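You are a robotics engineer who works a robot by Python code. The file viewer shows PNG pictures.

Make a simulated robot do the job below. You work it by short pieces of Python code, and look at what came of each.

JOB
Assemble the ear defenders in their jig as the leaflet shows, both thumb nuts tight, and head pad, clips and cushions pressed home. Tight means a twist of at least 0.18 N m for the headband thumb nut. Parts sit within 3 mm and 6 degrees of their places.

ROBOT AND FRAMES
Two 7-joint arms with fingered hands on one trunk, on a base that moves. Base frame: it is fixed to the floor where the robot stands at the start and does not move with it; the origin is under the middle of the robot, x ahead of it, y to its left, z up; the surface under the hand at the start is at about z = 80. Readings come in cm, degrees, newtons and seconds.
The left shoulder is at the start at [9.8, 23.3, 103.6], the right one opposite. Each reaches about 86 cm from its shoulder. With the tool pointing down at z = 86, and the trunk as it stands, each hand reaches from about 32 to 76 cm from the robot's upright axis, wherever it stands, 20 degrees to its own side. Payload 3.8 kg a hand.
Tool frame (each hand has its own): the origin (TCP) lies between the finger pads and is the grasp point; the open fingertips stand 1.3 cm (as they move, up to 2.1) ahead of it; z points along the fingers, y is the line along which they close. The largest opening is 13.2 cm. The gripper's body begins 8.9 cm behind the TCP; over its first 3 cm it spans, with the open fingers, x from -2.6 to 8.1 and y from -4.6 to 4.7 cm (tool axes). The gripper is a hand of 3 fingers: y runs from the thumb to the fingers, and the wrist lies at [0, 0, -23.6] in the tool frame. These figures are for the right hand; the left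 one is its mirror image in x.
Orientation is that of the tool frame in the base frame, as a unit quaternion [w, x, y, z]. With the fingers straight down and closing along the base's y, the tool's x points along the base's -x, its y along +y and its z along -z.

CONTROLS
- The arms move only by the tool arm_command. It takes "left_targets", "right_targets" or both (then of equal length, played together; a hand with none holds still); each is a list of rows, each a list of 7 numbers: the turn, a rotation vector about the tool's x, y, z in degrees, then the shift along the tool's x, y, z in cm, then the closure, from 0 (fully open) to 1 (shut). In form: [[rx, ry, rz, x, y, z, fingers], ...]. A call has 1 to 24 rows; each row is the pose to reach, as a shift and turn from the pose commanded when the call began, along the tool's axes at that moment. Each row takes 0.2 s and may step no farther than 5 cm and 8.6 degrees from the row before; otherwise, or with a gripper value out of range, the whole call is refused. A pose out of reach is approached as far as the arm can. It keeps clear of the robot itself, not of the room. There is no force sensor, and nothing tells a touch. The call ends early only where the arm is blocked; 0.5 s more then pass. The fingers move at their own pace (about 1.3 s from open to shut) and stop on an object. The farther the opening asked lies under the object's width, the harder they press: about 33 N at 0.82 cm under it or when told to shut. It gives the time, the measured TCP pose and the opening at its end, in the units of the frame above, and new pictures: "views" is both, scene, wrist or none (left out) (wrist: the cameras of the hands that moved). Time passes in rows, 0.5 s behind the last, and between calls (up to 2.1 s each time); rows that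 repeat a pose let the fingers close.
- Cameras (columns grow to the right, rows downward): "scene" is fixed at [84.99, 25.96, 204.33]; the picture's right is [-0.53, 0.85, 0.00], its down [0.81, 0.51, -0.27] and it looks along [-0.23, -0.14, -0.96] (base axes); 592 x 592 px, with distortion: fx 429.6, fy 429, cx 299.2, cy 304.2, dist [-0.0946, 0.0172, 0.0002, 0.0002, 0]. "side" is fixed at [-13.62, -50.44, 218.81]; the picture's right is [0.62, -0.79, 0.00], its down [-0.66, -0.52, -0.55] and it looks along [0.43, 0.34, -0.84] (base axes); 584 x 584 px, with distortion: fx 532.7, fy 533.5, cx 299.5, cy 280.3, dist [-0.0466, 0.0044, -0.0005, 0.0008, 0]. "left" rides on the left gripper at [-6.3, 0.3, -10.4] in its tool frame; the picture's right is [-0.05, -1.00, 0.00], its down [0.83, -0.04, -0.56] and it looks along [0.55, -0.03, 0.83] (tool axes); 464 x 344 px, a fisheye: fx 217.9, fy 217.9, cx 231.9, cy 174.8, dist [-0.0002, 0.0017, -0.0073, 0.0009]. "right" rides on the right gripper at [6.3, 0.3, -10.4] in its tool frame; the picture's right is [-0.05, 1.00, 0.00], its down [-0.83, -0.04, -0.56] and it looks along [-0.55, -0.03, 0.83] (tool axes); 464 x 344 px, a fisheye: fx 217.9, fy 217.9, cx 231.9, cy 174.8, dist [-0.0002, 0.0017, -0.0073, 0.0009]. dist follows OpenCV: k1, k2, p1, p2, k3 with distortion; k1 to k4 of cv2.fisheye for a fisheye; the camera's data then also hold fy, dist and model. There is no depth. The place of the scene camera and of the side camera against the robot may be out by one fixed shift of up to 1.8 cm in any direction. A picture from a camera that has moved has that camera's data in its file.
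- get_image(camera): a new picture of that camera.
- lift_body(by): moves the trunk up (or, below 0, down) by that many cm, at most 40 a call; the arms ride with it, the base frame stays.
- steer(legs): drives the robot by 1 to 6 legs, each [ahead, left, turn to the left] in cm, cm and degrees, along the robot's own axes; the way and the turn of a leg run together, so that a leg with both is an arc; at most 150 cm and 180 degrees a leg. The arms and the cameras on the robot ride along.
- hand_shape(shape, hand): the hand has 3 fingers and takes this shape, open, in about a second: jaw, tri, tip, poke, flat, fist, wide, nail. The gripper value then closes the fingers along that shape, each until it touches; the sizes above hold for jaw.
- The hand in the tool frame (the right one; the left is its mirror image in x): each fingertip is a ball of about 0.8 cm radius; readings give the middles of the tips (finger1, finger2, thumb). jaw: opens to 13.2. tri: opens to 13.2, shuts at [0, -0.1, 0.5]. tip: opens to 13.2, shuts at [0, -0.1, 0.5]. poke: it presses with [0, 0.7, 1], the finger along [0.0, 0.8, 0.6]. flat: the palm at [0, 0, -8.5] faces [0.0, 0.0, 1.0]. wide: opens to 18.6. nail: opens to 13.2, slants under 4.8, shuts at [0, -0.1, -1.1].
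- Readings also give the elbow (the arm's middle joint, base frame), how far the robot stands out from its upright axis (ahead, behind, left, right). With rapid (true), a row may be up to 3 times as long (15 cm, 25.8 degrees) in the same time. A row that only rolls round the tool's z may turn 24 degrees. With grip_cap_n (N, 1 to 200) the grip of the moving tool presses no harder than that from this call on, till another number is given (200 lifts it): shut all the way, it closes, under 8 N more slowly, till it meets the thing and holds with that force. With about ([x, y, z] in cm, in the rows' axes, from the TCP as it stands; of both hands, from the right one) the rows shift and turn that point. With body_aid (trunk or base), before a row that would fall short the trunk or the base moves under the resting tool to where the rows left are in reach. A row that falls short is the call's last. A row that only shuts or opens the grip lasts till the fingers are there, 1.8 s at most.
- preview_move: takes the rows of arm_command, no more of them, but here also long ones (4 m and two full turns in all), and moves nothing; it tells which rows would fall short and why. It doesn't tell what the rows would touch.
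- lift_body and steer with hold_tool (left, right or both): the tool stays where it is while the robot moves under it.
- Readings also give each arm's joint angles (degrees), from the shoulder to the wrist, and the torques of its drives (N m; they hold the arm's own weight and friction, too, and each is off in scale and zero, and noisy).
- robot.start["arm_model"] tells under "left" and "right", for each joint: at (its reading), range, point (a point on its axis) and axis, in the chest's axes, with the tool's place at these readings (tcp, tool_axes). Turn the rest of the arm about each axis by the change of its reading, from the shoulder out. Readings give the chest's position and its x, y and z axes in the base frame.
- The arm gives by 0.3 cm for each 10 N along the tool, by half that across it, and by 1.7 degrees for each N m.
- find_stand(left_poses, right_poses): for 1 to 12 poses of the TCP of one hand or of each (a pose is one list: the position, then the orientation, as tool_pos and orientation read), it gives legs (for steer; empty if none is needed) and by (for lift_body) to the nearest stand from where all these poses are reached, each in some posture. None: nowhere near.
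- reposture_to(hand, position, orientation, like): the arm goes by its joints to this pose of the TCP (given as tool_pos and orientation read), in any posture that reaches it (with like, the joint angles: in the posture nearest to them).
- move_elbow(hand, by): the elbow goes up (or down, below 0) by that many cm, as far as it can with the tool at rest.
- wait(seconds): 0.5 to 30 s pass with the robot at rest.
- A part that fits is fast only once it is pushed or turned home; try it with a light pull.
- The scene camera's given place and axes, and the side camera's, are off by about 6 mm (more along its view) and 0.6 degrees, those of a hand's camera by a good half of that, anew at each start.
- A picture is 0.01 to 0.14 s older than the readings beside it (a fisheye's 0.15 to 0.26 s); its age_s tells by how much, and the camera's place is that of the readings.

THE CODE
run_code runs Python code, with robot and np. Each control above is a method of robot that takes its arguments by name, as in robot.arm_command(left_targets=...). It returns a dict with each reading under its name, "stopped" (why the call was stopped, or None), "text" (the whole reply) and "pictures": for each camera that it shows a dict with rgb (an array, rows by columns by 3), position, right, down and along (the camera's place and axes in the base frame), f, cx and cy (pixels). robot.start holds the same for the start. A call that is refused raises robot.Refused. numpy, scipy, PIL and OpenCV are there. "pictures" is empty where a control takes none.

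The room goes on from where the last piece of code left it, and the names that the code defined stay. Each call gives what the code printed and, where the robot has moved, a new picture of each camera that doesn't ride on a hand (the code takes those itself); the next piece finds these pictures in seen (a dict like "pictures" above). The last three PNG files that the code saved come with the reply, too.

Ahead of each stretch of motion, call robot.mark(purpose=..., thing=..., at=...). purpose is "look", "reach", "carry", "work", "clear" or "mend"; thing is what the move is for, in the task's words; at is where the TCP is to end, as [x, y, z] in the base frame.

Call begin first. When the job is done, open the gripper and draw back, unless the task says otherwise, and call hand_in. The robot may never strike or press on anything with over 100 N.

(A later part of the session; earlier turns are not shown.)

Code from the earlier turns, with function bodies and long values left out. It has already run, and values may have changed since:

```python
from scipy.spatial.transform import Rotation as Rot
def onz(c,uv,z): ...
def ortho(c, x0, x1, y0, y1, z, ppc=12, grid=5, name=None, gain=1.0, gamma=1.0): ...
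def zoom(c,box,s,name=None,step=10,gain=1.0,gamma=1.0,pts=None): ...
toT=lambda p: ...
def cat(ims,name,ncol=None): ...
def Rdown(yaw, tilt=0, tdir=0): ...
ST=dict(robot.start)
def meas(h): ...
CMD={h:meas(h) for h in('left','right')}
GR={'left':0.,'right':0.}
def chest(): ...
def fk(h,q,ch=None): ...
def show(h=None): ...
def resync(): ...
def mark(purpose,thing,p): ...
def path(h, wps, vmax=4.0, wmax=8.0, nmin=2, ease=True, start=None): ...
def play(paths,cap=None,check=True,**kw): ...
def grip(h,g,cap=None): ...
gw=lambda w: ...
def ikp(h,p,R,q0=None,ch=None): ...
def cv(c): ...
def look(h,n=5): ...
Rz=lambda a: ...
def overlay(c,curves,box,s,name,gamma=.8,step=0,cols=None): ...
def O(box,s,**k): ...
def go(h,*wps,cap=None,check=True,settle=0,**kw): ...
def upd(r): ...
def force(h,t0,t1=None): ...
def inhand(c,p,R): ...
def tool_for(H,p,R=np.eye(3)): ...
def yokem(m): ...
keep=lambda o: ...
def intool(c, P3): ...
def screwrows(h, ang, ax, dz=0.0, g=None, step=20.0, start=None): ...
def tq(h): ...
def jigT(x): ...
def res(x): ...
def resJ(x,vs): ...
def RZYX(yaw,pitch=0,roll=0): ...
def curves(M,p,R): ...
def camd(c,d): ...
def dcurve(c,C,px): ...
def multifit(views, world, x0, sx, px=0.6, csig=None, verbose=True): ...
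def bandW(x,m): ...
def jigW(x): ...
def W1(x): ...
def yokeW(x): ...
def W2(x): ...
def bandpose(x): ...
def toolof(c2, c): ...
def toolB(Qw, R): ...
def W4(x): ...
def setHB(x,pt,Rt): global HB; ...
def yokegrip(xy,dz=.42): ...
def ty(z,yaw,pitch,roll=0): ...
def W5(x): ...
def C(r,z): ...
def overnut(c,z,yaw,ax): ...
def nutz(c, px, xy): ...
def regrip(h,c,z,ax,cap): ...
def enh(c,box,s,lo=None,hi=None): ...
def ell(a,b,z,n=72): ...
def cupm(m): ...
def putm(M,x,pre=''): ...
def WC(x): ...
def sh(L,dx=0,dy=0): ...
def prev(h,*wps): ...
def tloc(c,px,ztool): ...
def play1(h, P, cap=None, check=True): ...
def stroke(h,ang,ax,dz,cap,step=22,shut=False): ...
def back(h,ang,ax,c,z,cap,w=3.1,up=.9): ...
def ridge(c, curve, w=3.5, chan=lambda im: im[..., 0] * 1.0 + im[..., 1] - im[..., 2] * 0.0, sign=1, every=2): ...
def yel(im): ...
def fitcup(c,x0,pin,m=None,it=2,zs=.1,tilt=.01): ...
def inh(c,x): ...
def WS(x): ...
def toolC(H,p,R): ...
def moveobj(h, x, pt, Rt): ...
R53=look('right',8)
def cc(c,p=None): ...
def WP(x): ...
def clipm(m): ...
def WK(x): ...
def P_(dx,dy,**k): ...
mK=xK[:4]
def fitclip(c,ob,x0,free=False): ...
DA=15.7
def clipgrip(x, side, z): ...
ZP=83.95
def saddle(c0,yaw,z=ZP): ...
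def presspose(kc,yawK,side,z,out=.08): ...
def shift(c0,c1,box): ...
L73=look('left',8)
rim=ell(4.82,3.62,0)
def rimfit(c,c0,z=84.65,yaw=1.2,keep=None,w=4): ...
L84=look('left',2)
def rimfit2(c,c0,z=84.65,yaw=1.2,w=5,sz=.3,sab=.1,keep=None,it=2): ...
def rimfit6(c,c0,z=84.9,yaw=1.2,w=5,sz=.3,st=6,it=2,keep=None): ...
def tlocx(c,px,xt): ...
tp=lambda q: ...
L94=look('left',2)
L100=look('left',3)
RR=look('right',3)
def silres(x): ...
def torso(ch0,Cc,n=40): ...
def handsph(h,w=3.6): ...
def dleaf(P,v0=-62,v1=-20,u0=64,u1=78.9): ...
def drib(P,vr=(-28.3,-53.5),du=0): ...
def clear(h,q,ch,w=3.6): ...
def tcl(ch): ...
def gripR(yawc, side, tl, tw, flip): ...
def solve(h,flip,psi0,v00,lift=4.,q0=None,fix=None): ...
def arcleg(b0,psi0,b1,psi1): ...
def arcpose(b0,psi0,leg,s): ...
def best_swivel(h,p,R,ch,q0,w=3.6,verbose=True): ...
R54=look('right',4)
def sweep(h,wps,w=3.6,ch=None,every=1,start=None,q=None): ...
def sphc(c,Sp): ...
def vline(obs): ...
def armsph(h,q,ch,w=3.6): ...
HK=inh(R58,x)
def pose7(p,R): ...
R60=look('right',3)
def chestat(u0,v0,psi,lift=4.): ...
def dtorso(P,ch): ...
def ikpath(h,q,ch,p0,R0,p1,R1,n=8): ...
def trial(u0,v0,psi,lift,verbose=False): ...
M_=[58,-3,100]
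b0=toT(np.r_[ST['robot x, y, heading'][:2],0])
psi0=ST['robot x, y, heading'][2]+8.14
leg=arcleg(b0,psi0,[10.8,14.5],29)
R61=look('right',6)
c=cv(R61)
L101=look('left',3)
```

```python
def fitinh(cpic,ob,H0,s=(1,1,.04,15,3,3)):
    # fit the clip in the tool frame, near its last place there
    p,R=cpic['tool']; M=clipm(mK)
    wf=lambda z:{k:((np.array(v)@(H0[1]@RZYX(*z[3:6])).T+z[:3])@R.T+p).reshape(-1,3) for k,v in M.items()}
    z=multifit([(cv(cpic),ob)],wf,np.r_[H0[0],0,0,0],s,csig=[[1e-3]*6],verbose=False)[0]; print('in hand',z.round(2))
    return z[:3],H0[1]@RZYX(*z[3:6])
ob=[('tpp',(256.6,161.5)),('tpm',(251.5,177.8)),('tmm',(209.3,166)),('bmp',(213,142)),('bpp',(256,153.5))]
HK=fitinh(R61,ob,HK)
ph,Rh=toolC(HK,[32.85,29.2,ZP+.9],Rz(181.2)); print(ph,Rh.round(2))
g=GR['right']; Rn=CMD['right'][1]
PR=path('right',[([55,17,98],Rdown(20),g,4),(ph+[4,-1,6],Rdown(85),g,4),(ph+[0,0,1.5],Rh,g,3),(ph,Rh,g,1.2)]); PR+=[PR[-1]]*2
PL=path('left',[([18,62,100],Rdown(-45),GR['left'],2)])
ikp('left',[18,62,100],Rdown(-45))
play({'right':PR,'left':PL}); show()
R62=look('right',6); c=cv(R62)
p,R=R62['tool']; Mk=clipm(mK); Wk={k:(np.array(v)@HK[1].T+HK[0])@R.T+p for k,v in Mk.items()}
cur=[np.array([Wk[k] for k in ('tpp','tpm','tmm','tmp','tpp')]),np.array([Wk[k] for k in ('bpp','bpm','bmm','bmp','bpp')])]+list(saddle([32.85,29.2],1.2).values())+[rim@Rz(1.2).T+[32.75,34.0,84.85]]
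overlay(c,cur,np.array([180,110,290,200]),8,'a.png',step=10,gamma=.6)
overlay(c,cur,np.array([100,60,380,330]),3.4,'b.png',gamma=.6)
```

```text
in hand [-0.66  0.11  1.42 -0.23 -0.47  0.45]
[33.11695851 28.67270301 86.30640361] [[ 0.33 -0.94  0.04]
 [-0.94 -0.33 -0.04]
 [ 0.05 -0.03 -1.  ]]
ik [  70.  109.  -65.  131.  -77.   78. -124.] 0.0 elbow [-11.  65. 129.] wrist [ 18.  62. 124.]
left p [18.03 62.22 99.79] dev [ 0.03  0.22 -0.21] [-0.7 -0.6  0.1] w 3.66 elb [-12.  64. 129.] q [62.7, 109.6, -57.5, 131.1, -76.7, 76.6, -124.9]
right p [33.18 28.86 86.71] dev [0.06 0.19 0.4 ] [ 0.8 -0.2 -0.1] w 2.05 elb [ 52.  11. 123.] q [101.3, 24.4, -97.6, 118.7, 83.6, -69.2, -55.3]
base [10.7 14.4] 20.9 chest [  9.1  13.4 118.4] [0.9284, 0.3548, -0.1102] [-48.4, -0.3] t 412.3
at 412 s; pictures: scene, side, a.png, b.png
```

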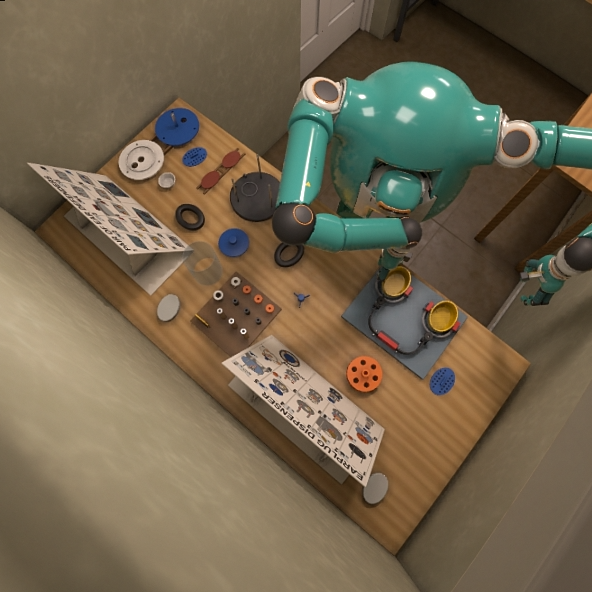

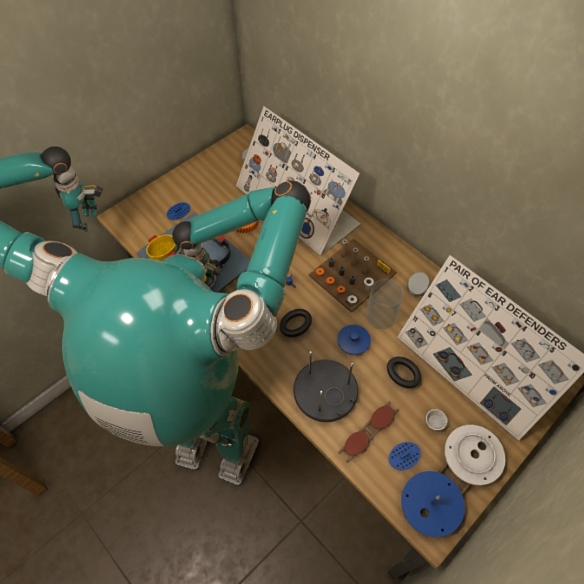

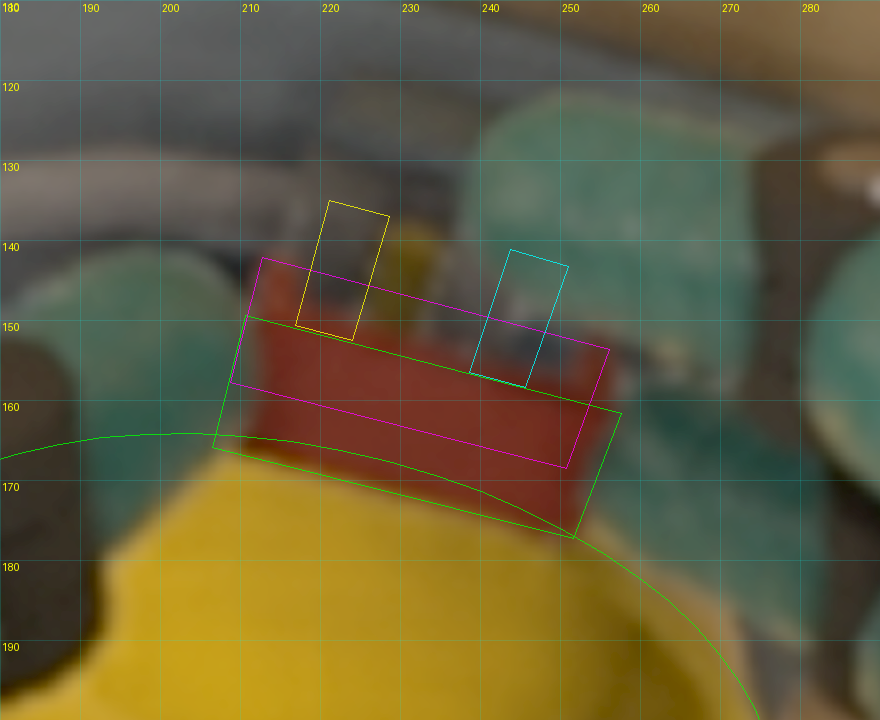

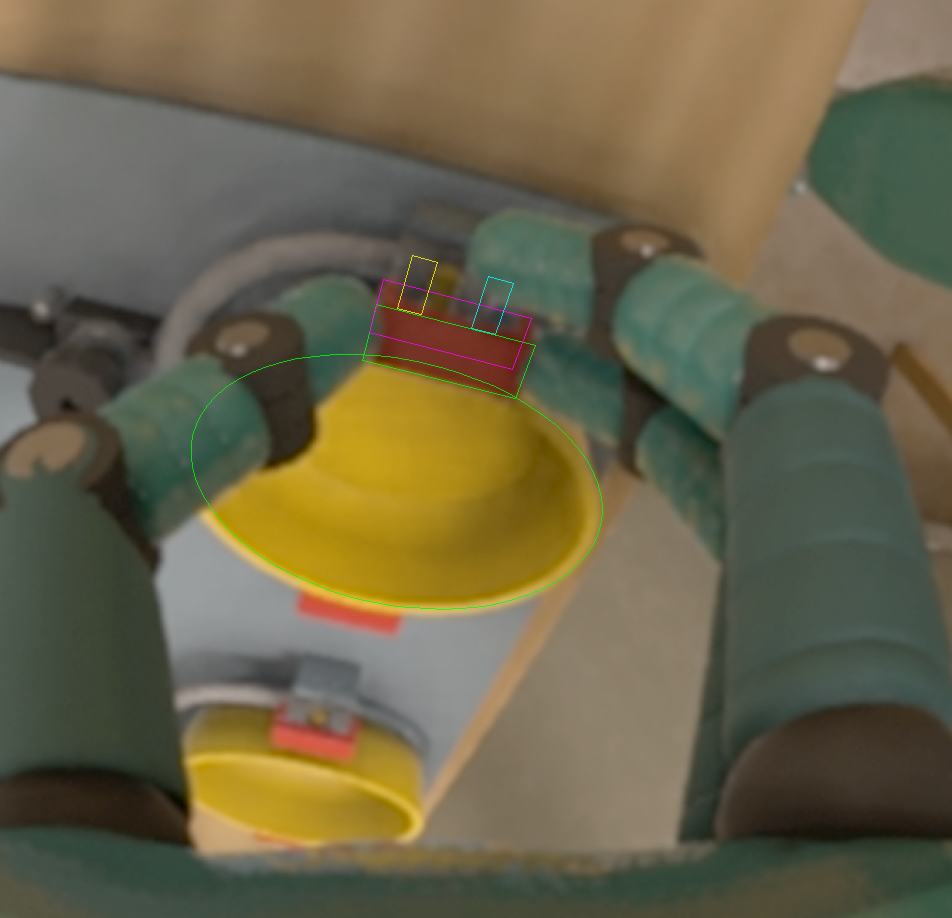

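```python
print(R62['tool'][0],R62['read'][0],CMD['right'][0]); R63=look('right',8); print(R63['tool'][0]); print(tq('right'))
c=cv(R63)
print(fk('right',ST['right_joint angles'])[0])
zoom(c,np.array([200,110,270,170]),13,'a.png',step=5,gamma=.5)
x,cu,pts=rimfit2(c,[32.8,34.1],z=84.85,sz=.1,sab=.01); print(x.round(2),len(pts))
ob=O((100,60),3.4,tpm=[(274,722)],tmm=[(357,739)],tmp=[(352,761)],tpp=[(272,742)])
print(fitclip(c,ob,np.r_[32.47,46.4,83.4,1.2,0,0]).round(2))
overlay(c,[cu],np.array([100,60,380,330]),3.4,'b.png',gamma=.6)
```

```text
[33.14304405 28.68706564 86.72127267] [33.17812231 28.85851693 86.71      ] [33.11695851 28.67270301 86.30640361]
[33.14304405 28.68706564 86.72127267]
[17.02  2.64  7.29  1.02  0.06  0.    0.16]
[33.18838296 28.70483154 86.69182754]
[32.95 34.13 84.85  1.1   4.82  3.62] 22
[32.7  46.05 83.4   3.43  0.    0.  ]
at 412 s; pictures: a.png, b.png
```

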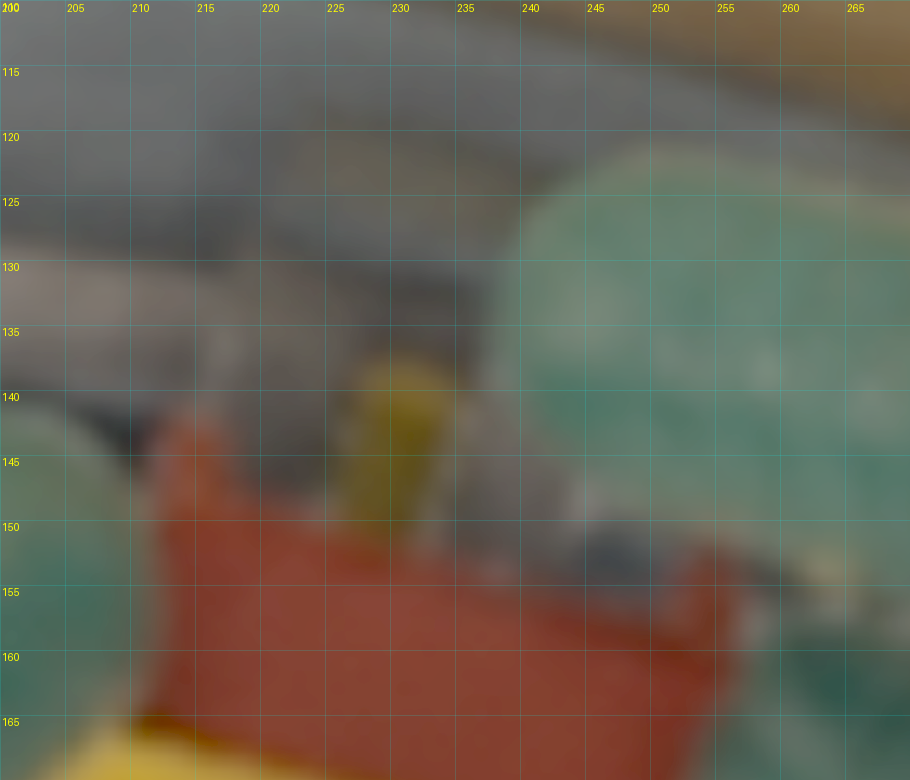

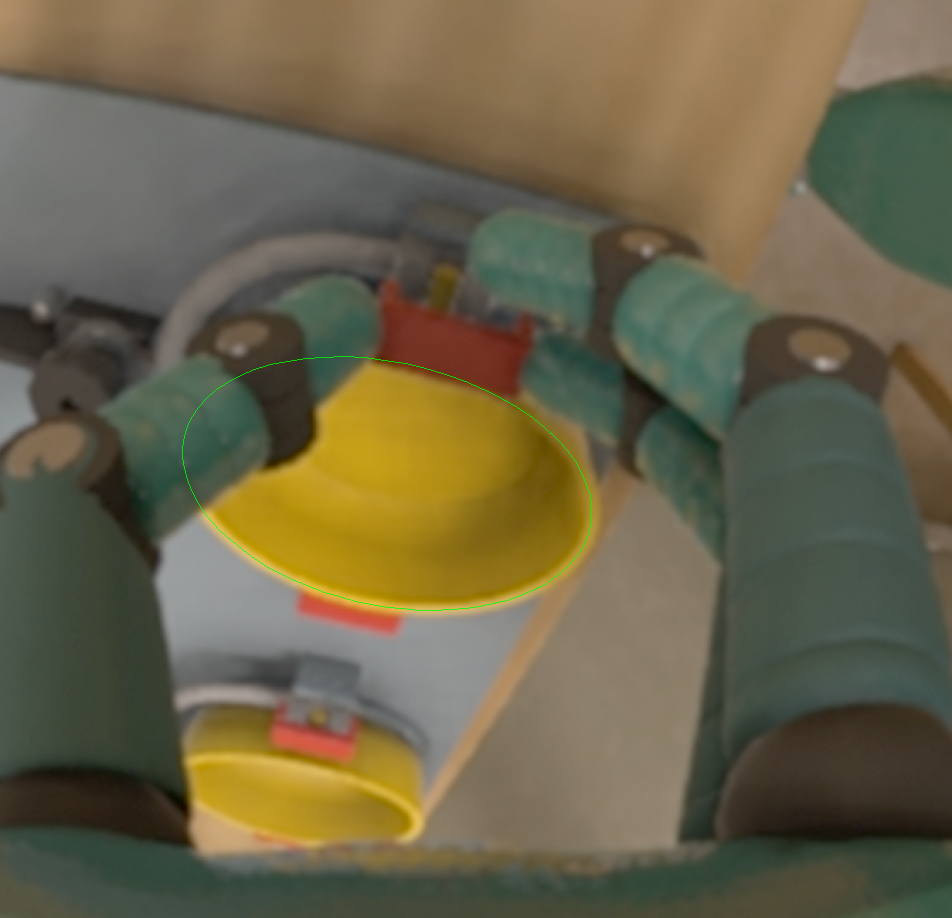

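```python
def resync2(h,pic):
    (p1,R1),(p2,R2)=pic['tool'],pic['read']; CMD[h]=((p1+p2)/2,Rot.from_matrix([R1,R2]).mean().as_matrix())
resync2('right',R63)
print(onz(c,[(231,139.5),(229.6,145),(228.4,151)],83.6).round(2))
print(onz(c,[(216.5,136),(245,148)],83.95).round(2), onz(c,[(205,135),(213,136.5)],82.95).round(2))
p,R=R63['tool']; print('clip foot',(p+R@HK[0]).round(2),Rot.from_matrix(R@HK[1]).as_euler('ZYX',degrees=True).round(1))
c2=cv(L73); print(onz(c2,[(224.6,147.8)],83.6).round(2), onz(c2,[(208,152),(240.5,146)],83.95).round(2))
cat([ortho(c,30,37,26.5,32,83.95,ppc=80,grid=.5,gamma=.5),ortho(cv(L73),29.5,36.5,43.6,49.1,83.95,ppc=80,grid=.5,gamma=.6)],'a.png')
```

```text
[[33.17 28.87 83.6 ]
 [33.14 29.3  83.6 ]
 [33.09 29.78 83.6 ]]
[[34.2  28.77 83.95]
 [32.09 29.03 83.95]] [[35.03 29.36 82.95]
 [34.43 29.3  82.95]]
clip foot [32.89 29.23 85.27] [-178.7    0.7   -0.5]
[[32.54 45.89 83.6 ]] [[33.58 45.77 83.95]
 [31.5  45.81 83.95]]
at 412 s; pictures: a.png
```

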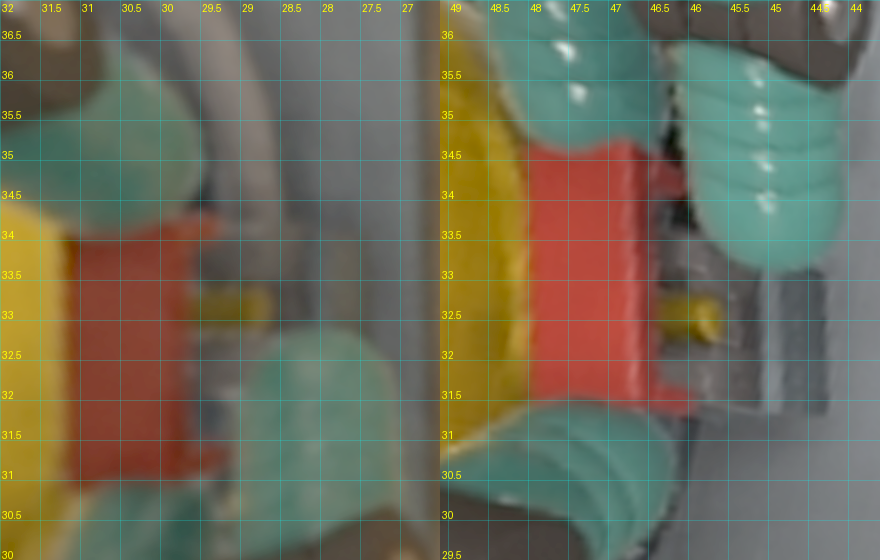

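```python
p,R=CMD['right']; p1=p+[.25,.02,-.5]; p2=p+[.25,.02,-1.5]
t0=tq('right')
go('right',(p1,R,GR['right'],1.5),(p2,R,GR['right'],1.5),settle=2); print(force('right',t0).round(1))
R64=look('right',8); c=cv(R64)
zoom(c,np.array([195,115,275,190]),11,'a.png',step=5,gamma=.5)
print(shift(R63,R64,(212,150,250,178)))
```

```text
right p [33.3  28.66 85.3 ] dev [-0.11 -0.13  0.08] [0. 0. 0.] w 2.04 elb [ 52.  11. 122.] q [99.7, 23.8, -99.1, 117.8, 81.5, -68.5, -55.2]
[ 0.2 -0.1  0.7]
[  0.42 -34.68]
at 414 s; pictures: scene, side, a.png
```

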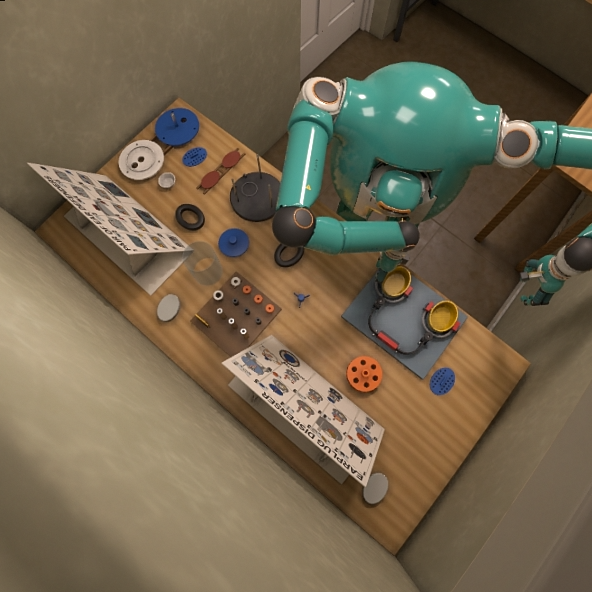

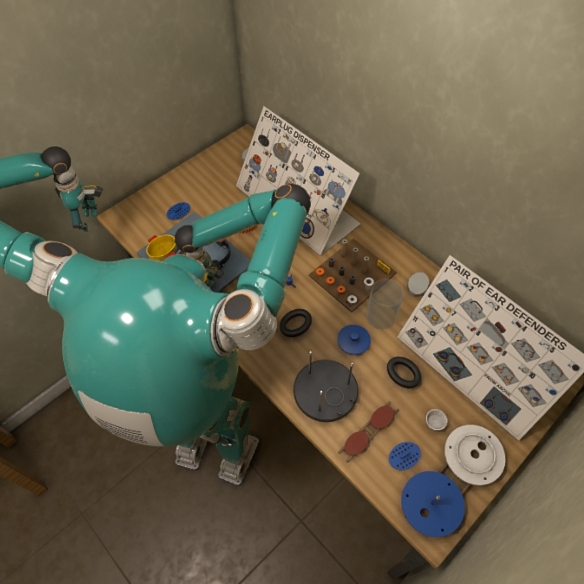

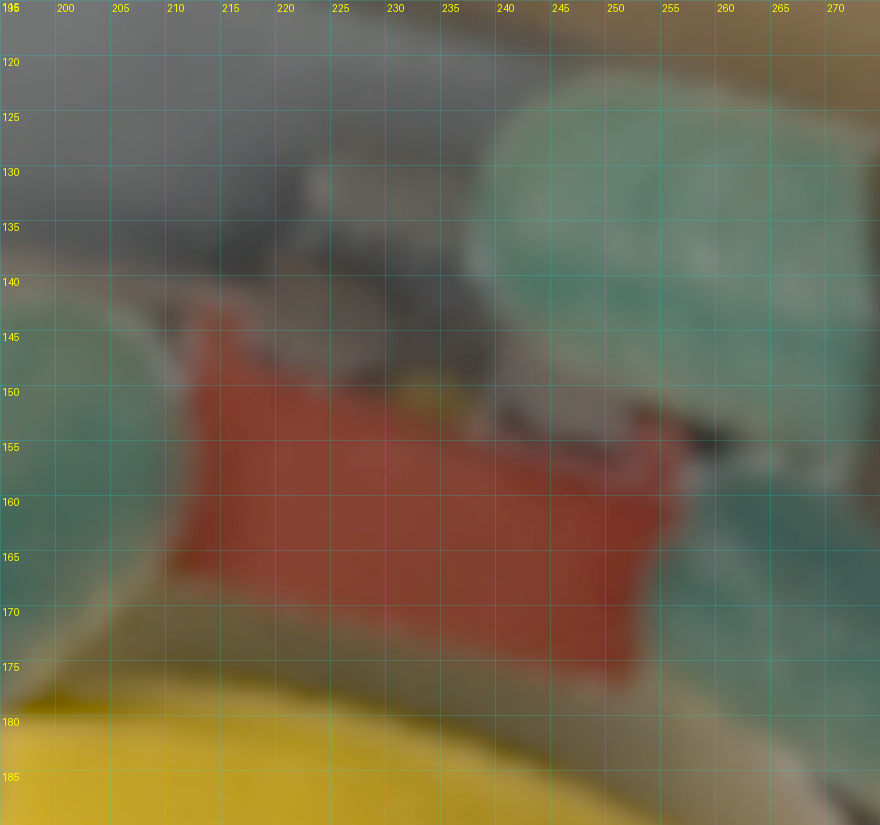

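```python
p,R=R64['tool']; kf=p+R@HK[0]; pe=onz(c,[(234.3,151.5)],83.6)[0]; print(kf.round(2),pe.round(2))
x,cu,pts=rimfit2(c,[32.95,34.13],z=84.85,sz=.1,sab=.01); print(x.round(2),len(pts))
dv=np.clip(((pe[1]+.33)+(x[1]-.12-4.77))/2-kf[1],-.15,.15); print(dv)
p,R=CMD['right']; p1=p+[0,dv,-.42]
go('right',(p1,R,GR['right'],1),settle=1); print(force('right',t0).round(1))
R65=look('right',6)
cat([zoom(cv(k),np.array([195,115,275,190]),8,None,step=5,gamma=.5) for k in (R64,R65)],'a.png')
```

```text
[33.11 29.14 83.7 ] [33.07 28.86 83.6 ]
[32.88 34.12 84.84  0.82  4.82  3.62] 26
0.07271100362683569
right p [33.42 28.74 84.86] dev [ 0.01 -0.12  0.06] [0. 0. 0.] w 2.03 elb [ 52.  11. 122.] q [99.3, 23.4, -99.4, 117.3, 81.1, -68.3, -55.3]
[ 0.6 -0.4  3. ]
at 415 s; pictures: scene, side, a.png
```

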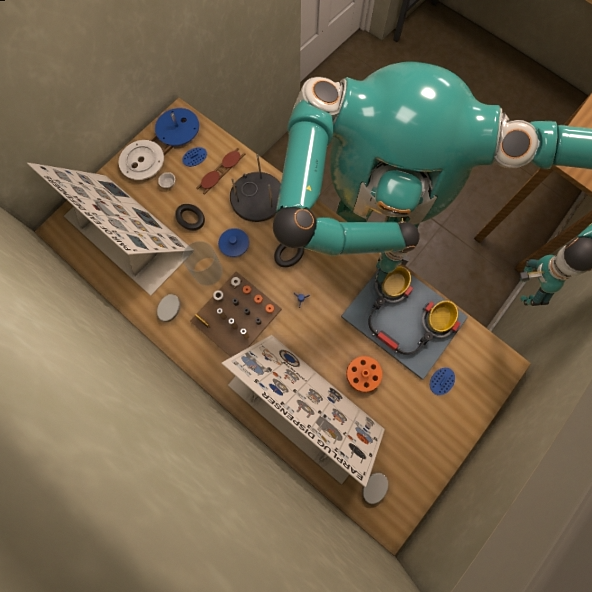

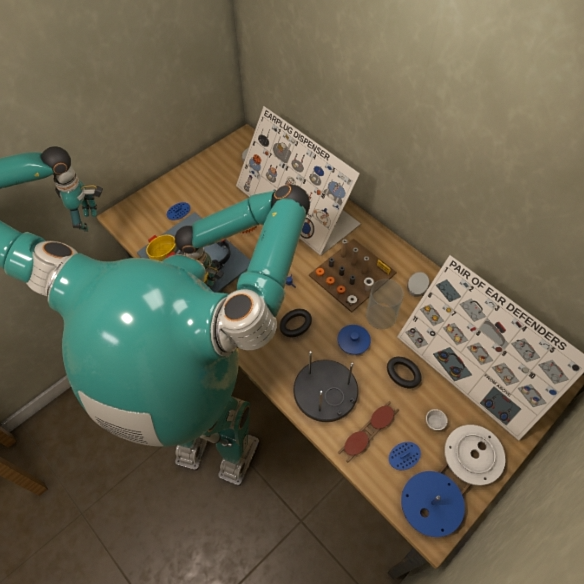

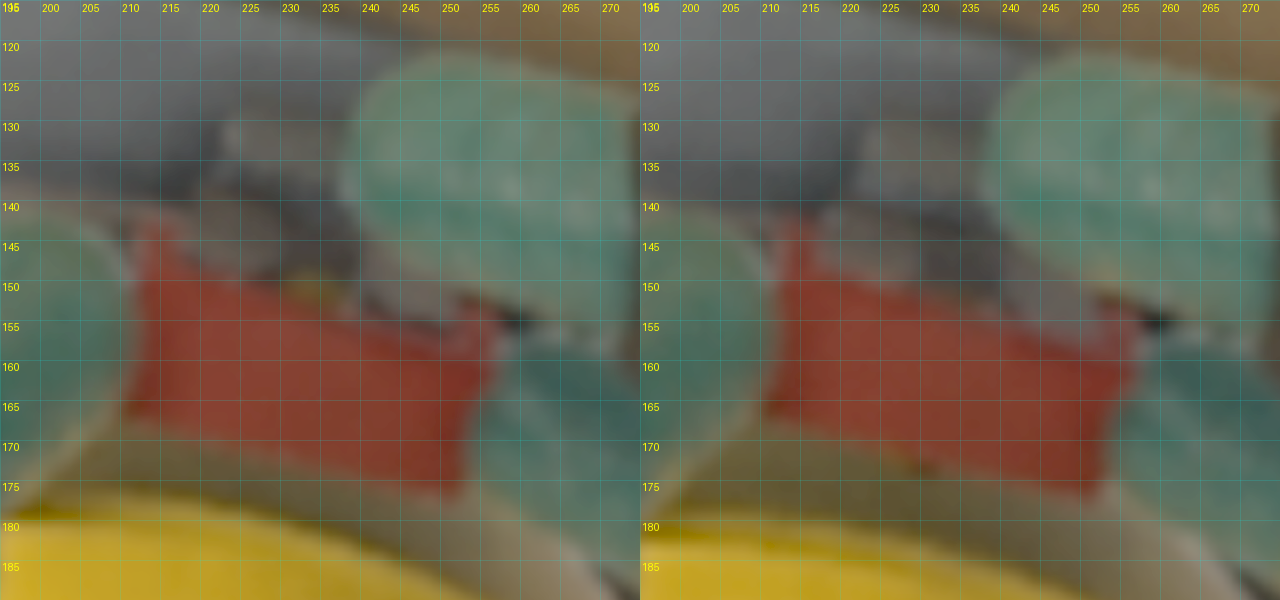

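```python
p,R=CMD['right']; p1=p+[0,.11,.02]
go('right',(p1,R,GR['right'],1))
kc=p1+R@HK[0]; print(kc)
mark('clear','last red clip',p1+[0,0,1.7])
grip('right',gw(3.5),6)
R66=look('right',6); print(ST['right_fingertips'])
TH=np.array([0,-2.6,.42]); Rt=Rdown(100)
pp=np.r_[kc[:2]+[0,-.08],85.9]-Rt@TH
mark('work','press the last red clip home',pp+[0,0,-1.6])
go('right',(p1+[0,0,1.5],R,GR['right'],2),(pp,Rt,GR['right'],2),cap=200,settle=2)
R67=look('right',6); print(ST['right_fingertips']); p,R=R67['tool']; print((np.array(ST['right_fingertips'])@R.T+p).round(2))
cat([zoom(cv(R66),np.array([195,115,275,190]),8,None,step=5,gamma=.5),zoom(cv(R67),np.array([150,105,250,198]),6.4,None,step=10,gamma=.5)],'a.png')
```

```text
right p [33.42 28.77 84.88] dev [ 0.01 -0.2   0.06] [0. 0. 0.] w 2.03 elb [ 52.  11. 122.] q [99.3, 23.5, -99.3, 117.2, 81.3, -68.3, -55.6]
[33.1600579  29.51447899 83.36058939]
right p [33.36 28.84 84.87] dev [-0.05 -0.13  0.05] [0. 0. 0.] w 3.5 elb [ 52.  11. 122.] q [99.3, 23.5, -99.3, 117.1, 81.2, -68.3, -55.5]
  tips [[1.25, 2.53, 0.46], [-1.19, 2.59, 0.53], [0.03, -2.53, 0.37]]
[[1.25, 2.53, 0.46], [-1.19, 2.59, 0.53], [0.03, -2.53, 0.37]]
right p [30.61 28.86 86.29] dev [ 0.01 -0.13 -0.03] [0.2 0.2 0.2] w 3.44 elb [ 52.  12. 122.] q [99.2, 23.1, -96.2, 120.2, 81.8, -68.4, -42.8]
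[[1.25, 2.53, 0.46], [-1.25, 2.59, 0.48], [0.03, -2.53, 0.37]]
[[28.36 27.02 85.96]
 [27.88 29.47 85.93]
 [33.14 29.09 86.05]]
at 418 s; pictures: scene, side, a.png
```

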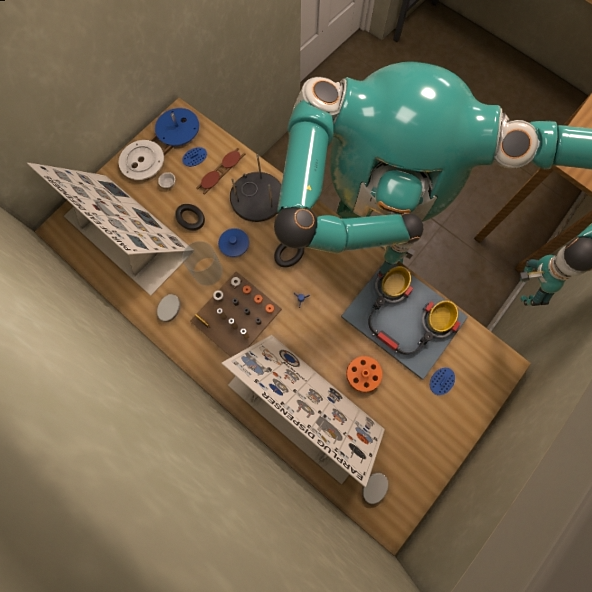

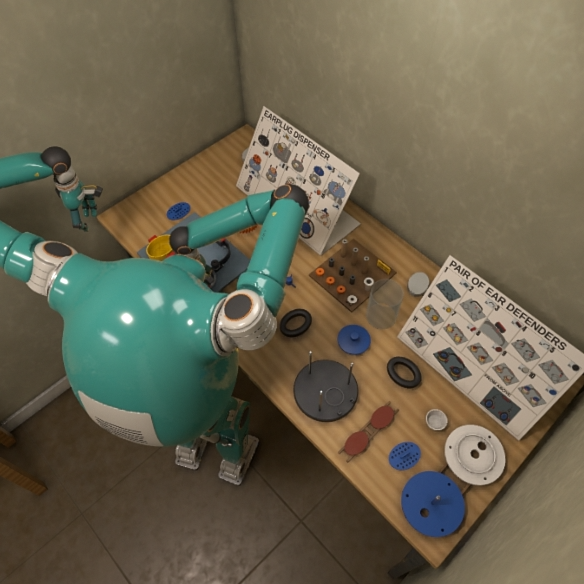

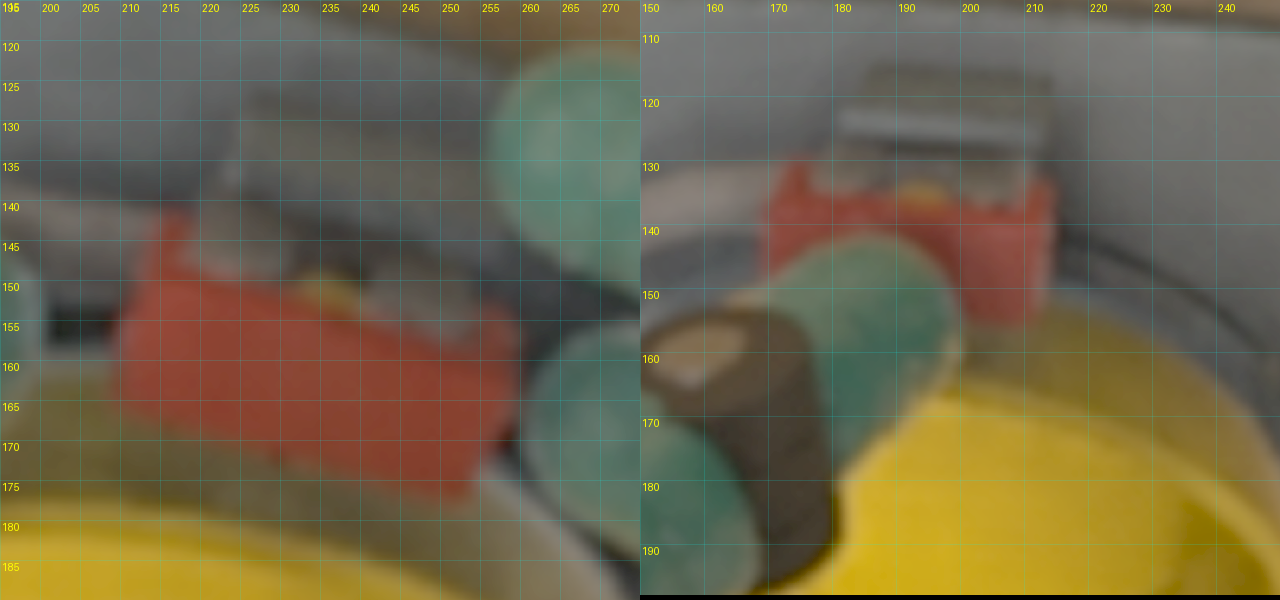

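```python
c=cv(R67)
ob=[('tmm',(214.5,138.5)),('tmp',(211,156.3)),('tpm',(168.7,134.3))]
x=fitclip(c,ob,np.r_[33.1,29.3,83.42,1.2,0,0]); print(x.round(2))
p,R=R67['tool']; th=p+R@np.array([0,-2.58,.4]); d=np.r_[x[:2]-th[:2],0]+[.1,-.05,0]; print(th.round(2),d.round(2))
p,R=CMD['right']; pz=p+np.clip(d,-.25,.25); t0=tq('right')
go('right',(np.r_[pz[:2],85.8],R,GR['right'],1.5),(np.r_[pz[:2],84.9],R,GR['right'],1.2),settle=1); f=force('right',t0); print(f.round(1),ST['right_fingertips'])
R68=look('right',4)
cat([zoom(cv(k),np.array([150,105,250,198]),6.4,None,step=10,gamma=.5) for k in (R67,R68)],'a.png')
```

```text
[33.18 29.08 83.43 -1.55 -0.    0.  ]
[33.18 29.13 86.02] [ 0.1  -0.09  0.  ]
right p [30.75 28.88 85.75] dev [ 0.05 -0.02  0.85] [1.3 0.2 0.4] w 3.55 elb [ 52.  12. 121.] q [98.8, 22.5, -97.1, 120.1, 79.8, -68.6, -41.6]
[ 3.4 -1.4 25.7] [[1.25, 2.53, 0.46], [-1.25, 2.59, 0.48], [-0.02, -2.49, 0.29]]
at 419 s; pictures: scene, side, a.png
```

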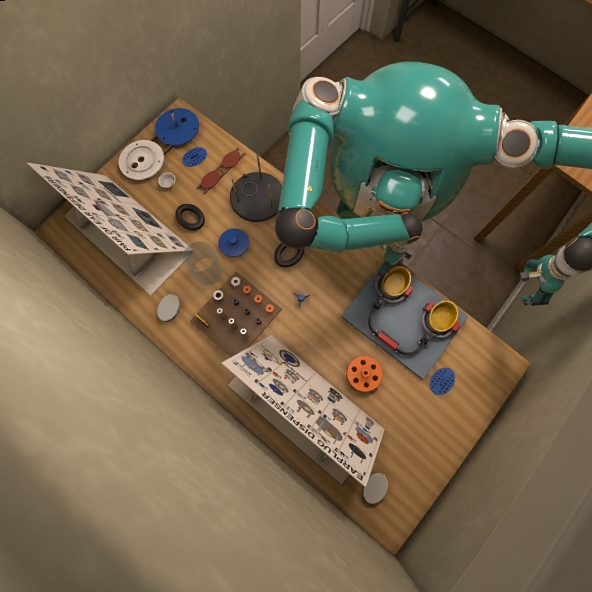

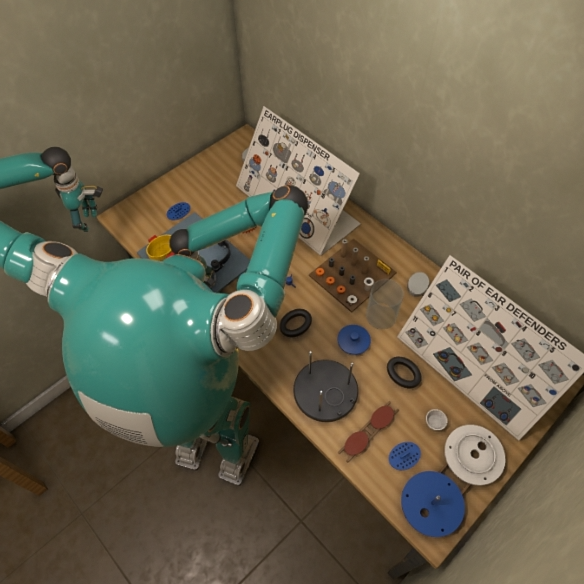

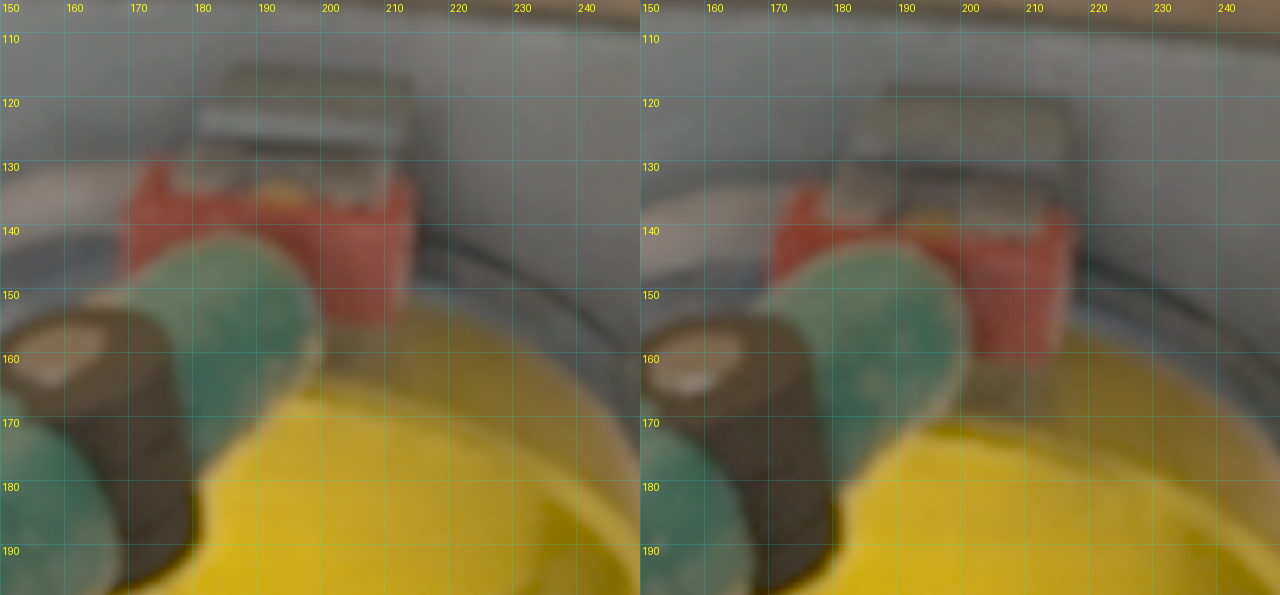

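```python
p,R=CMD['right']
go('right',(np.r_[p[:2],84.52],R,GR['right'],1.2),settle=1); f=force('right',t0); print(f.round(1),ST['right_fingertips'])
Rg=Rdown(91.2+DA); pg=np.r_[kc[:2]+[0,-.05],84.8]-Rg@np.array([-.6,-.08,0]); print(pg)
mark('work','try the last red clip with a light pull',pg)
go('right',(np.r_[p[:2],86.3],R,GR['right'],3),(pg+[0,0,1.6],Rg,GR['right'],2),(pg,Rg,GR['right'],1.5),cap=6)
grip('right',gw(1.4),6); t0=tq('right')
R69=look('right',4)
go('right',(pg+[0,0,.5],Rg,GR['right'],2),settle=2); print(force('right',t0).round(1))
R70=look('right',4)
cat([zoom(cv(k),np.array([190,110,280,200]),7,None,step=10,gamma=.5) for k in (R69,R70)],'a.png')
```

```text
right p [30.71 28.9  85.79] dev [0.01 0.01 1.27] [1.9 0.  0.4] w 3.4 elb [ 52.  12. 121.] q [99.0, 22.2, -97.1, 120.3, 79.4, -69.0, -40.9]
[ 2.7 -4.6 37.8] [[1.25, 2.53, 0.46], [-1.25, 2.59, 0.48], [0.0, -2.5, 0.46]]
[33.25793413 28.86713467 84.8       ]
right p [33.26 28.85 84.85] dev [ 0.   -0.02  0.05] [0.1 0.5 0.2] w 3.47 elb [ 53.  10. 121.] q [98.1, 25.6, -99.0, 117.9, 81.2, -65.9, -54.5]
right p [33.24 28.83 84.85] dev [-0.01 -0.04  0.05] [0.1 0.5 0.2] w 2.22 elb [ 53.  10. 121.] q [98.0, 25.5, -99.0, 117.9, 81.2, -65.9, -54.4]
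  tips [[1.2, 1.68, 0.51], [-1.21, 2.06, 0.61], [0.02, -1.95, 0.35]]
right p [33.25 28.91 85.26] dev [-0.01  0.04 -0.04] [-0.   0.5  0.2] w 2.13 elb [ 52.  10. 122.] q [98.4, 25.9, -98.5, 118.2, 81.9, -66.2, -54.6]
[-0.5  1.  -4.8]
at 423 s; pictures: scene, side, a.png
```

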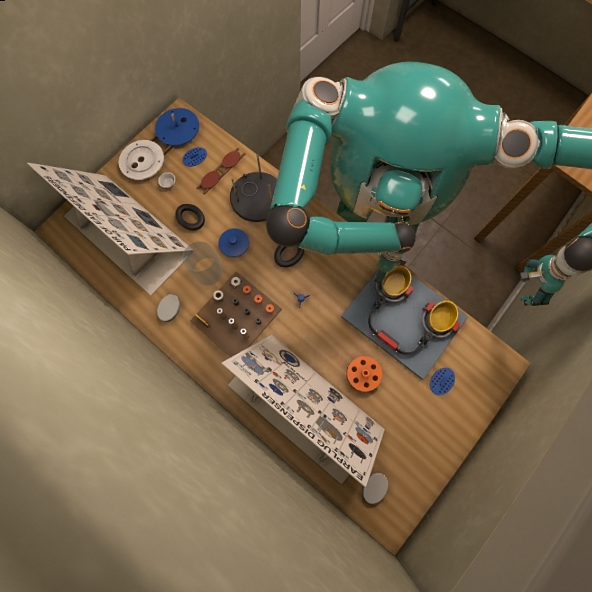

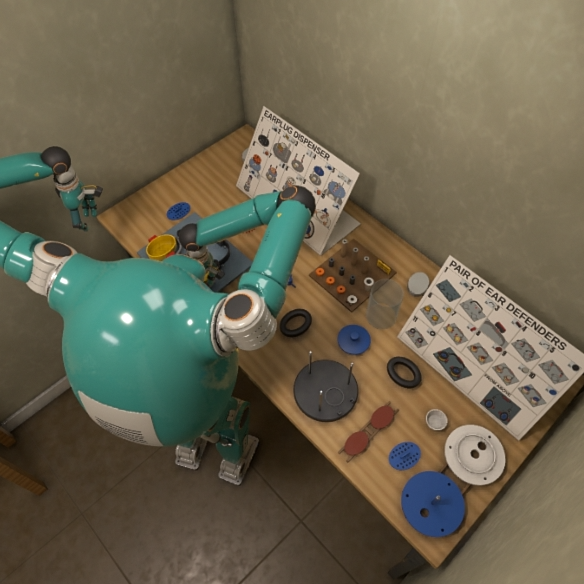

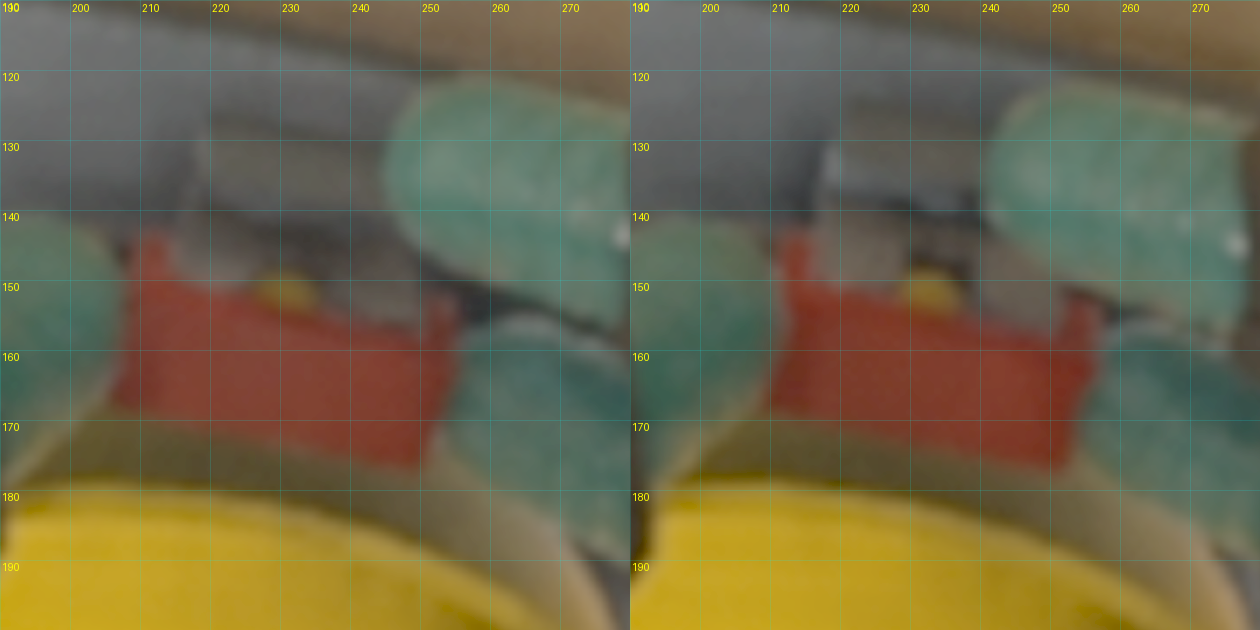

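```python
mark('clear','last red clip',pg+[0,0,2])
go('right',(pg+[0,0,-.05],Rg,GR['right'],2))
grip('right',gw(3.7),6)
S3=look('scene',8); D3=look('side',8)
cat([ortho(cv(k),26,50,-50,-26,81,ppc=22,grid=2,gamma=.7) for k in (S3,D3,RR,R54,R60,R53)],'a.png',3)
cat([ortho(cv(k),28,38,29,39.5,z,ppc=45,grid=1,gamma=.7) for k,z in ((L84,81.6),(L100,81.6),(L94,81.6))],'b.png',3)
```

```text
right p [33.24 28.78 84.87] dev [-0.02 -0.09  0.12] [-0.   0.5  0.2] w 2.13 elb [ 53.  10. 121.] q [97.9, 25.6, -98.9, 117.8, 81.2, -65.9, -54.6]
right p [33.24 28.77 84.84] dev [-0.02 -0.1   0.09] [-0.   0.5  0.2] w 3.67 elb [ 53.  10. 121.] q [97.9, 25.5, -99.0, 117.8, 81.2, -65.9, -54.5]
  tips [[1.19, 2.56, 0.5], [-1.25, 2.74, 0.51], [0.03, -2.72, 0.46]]
at 425 s; pictures: scene, side, a.png, b.png
```

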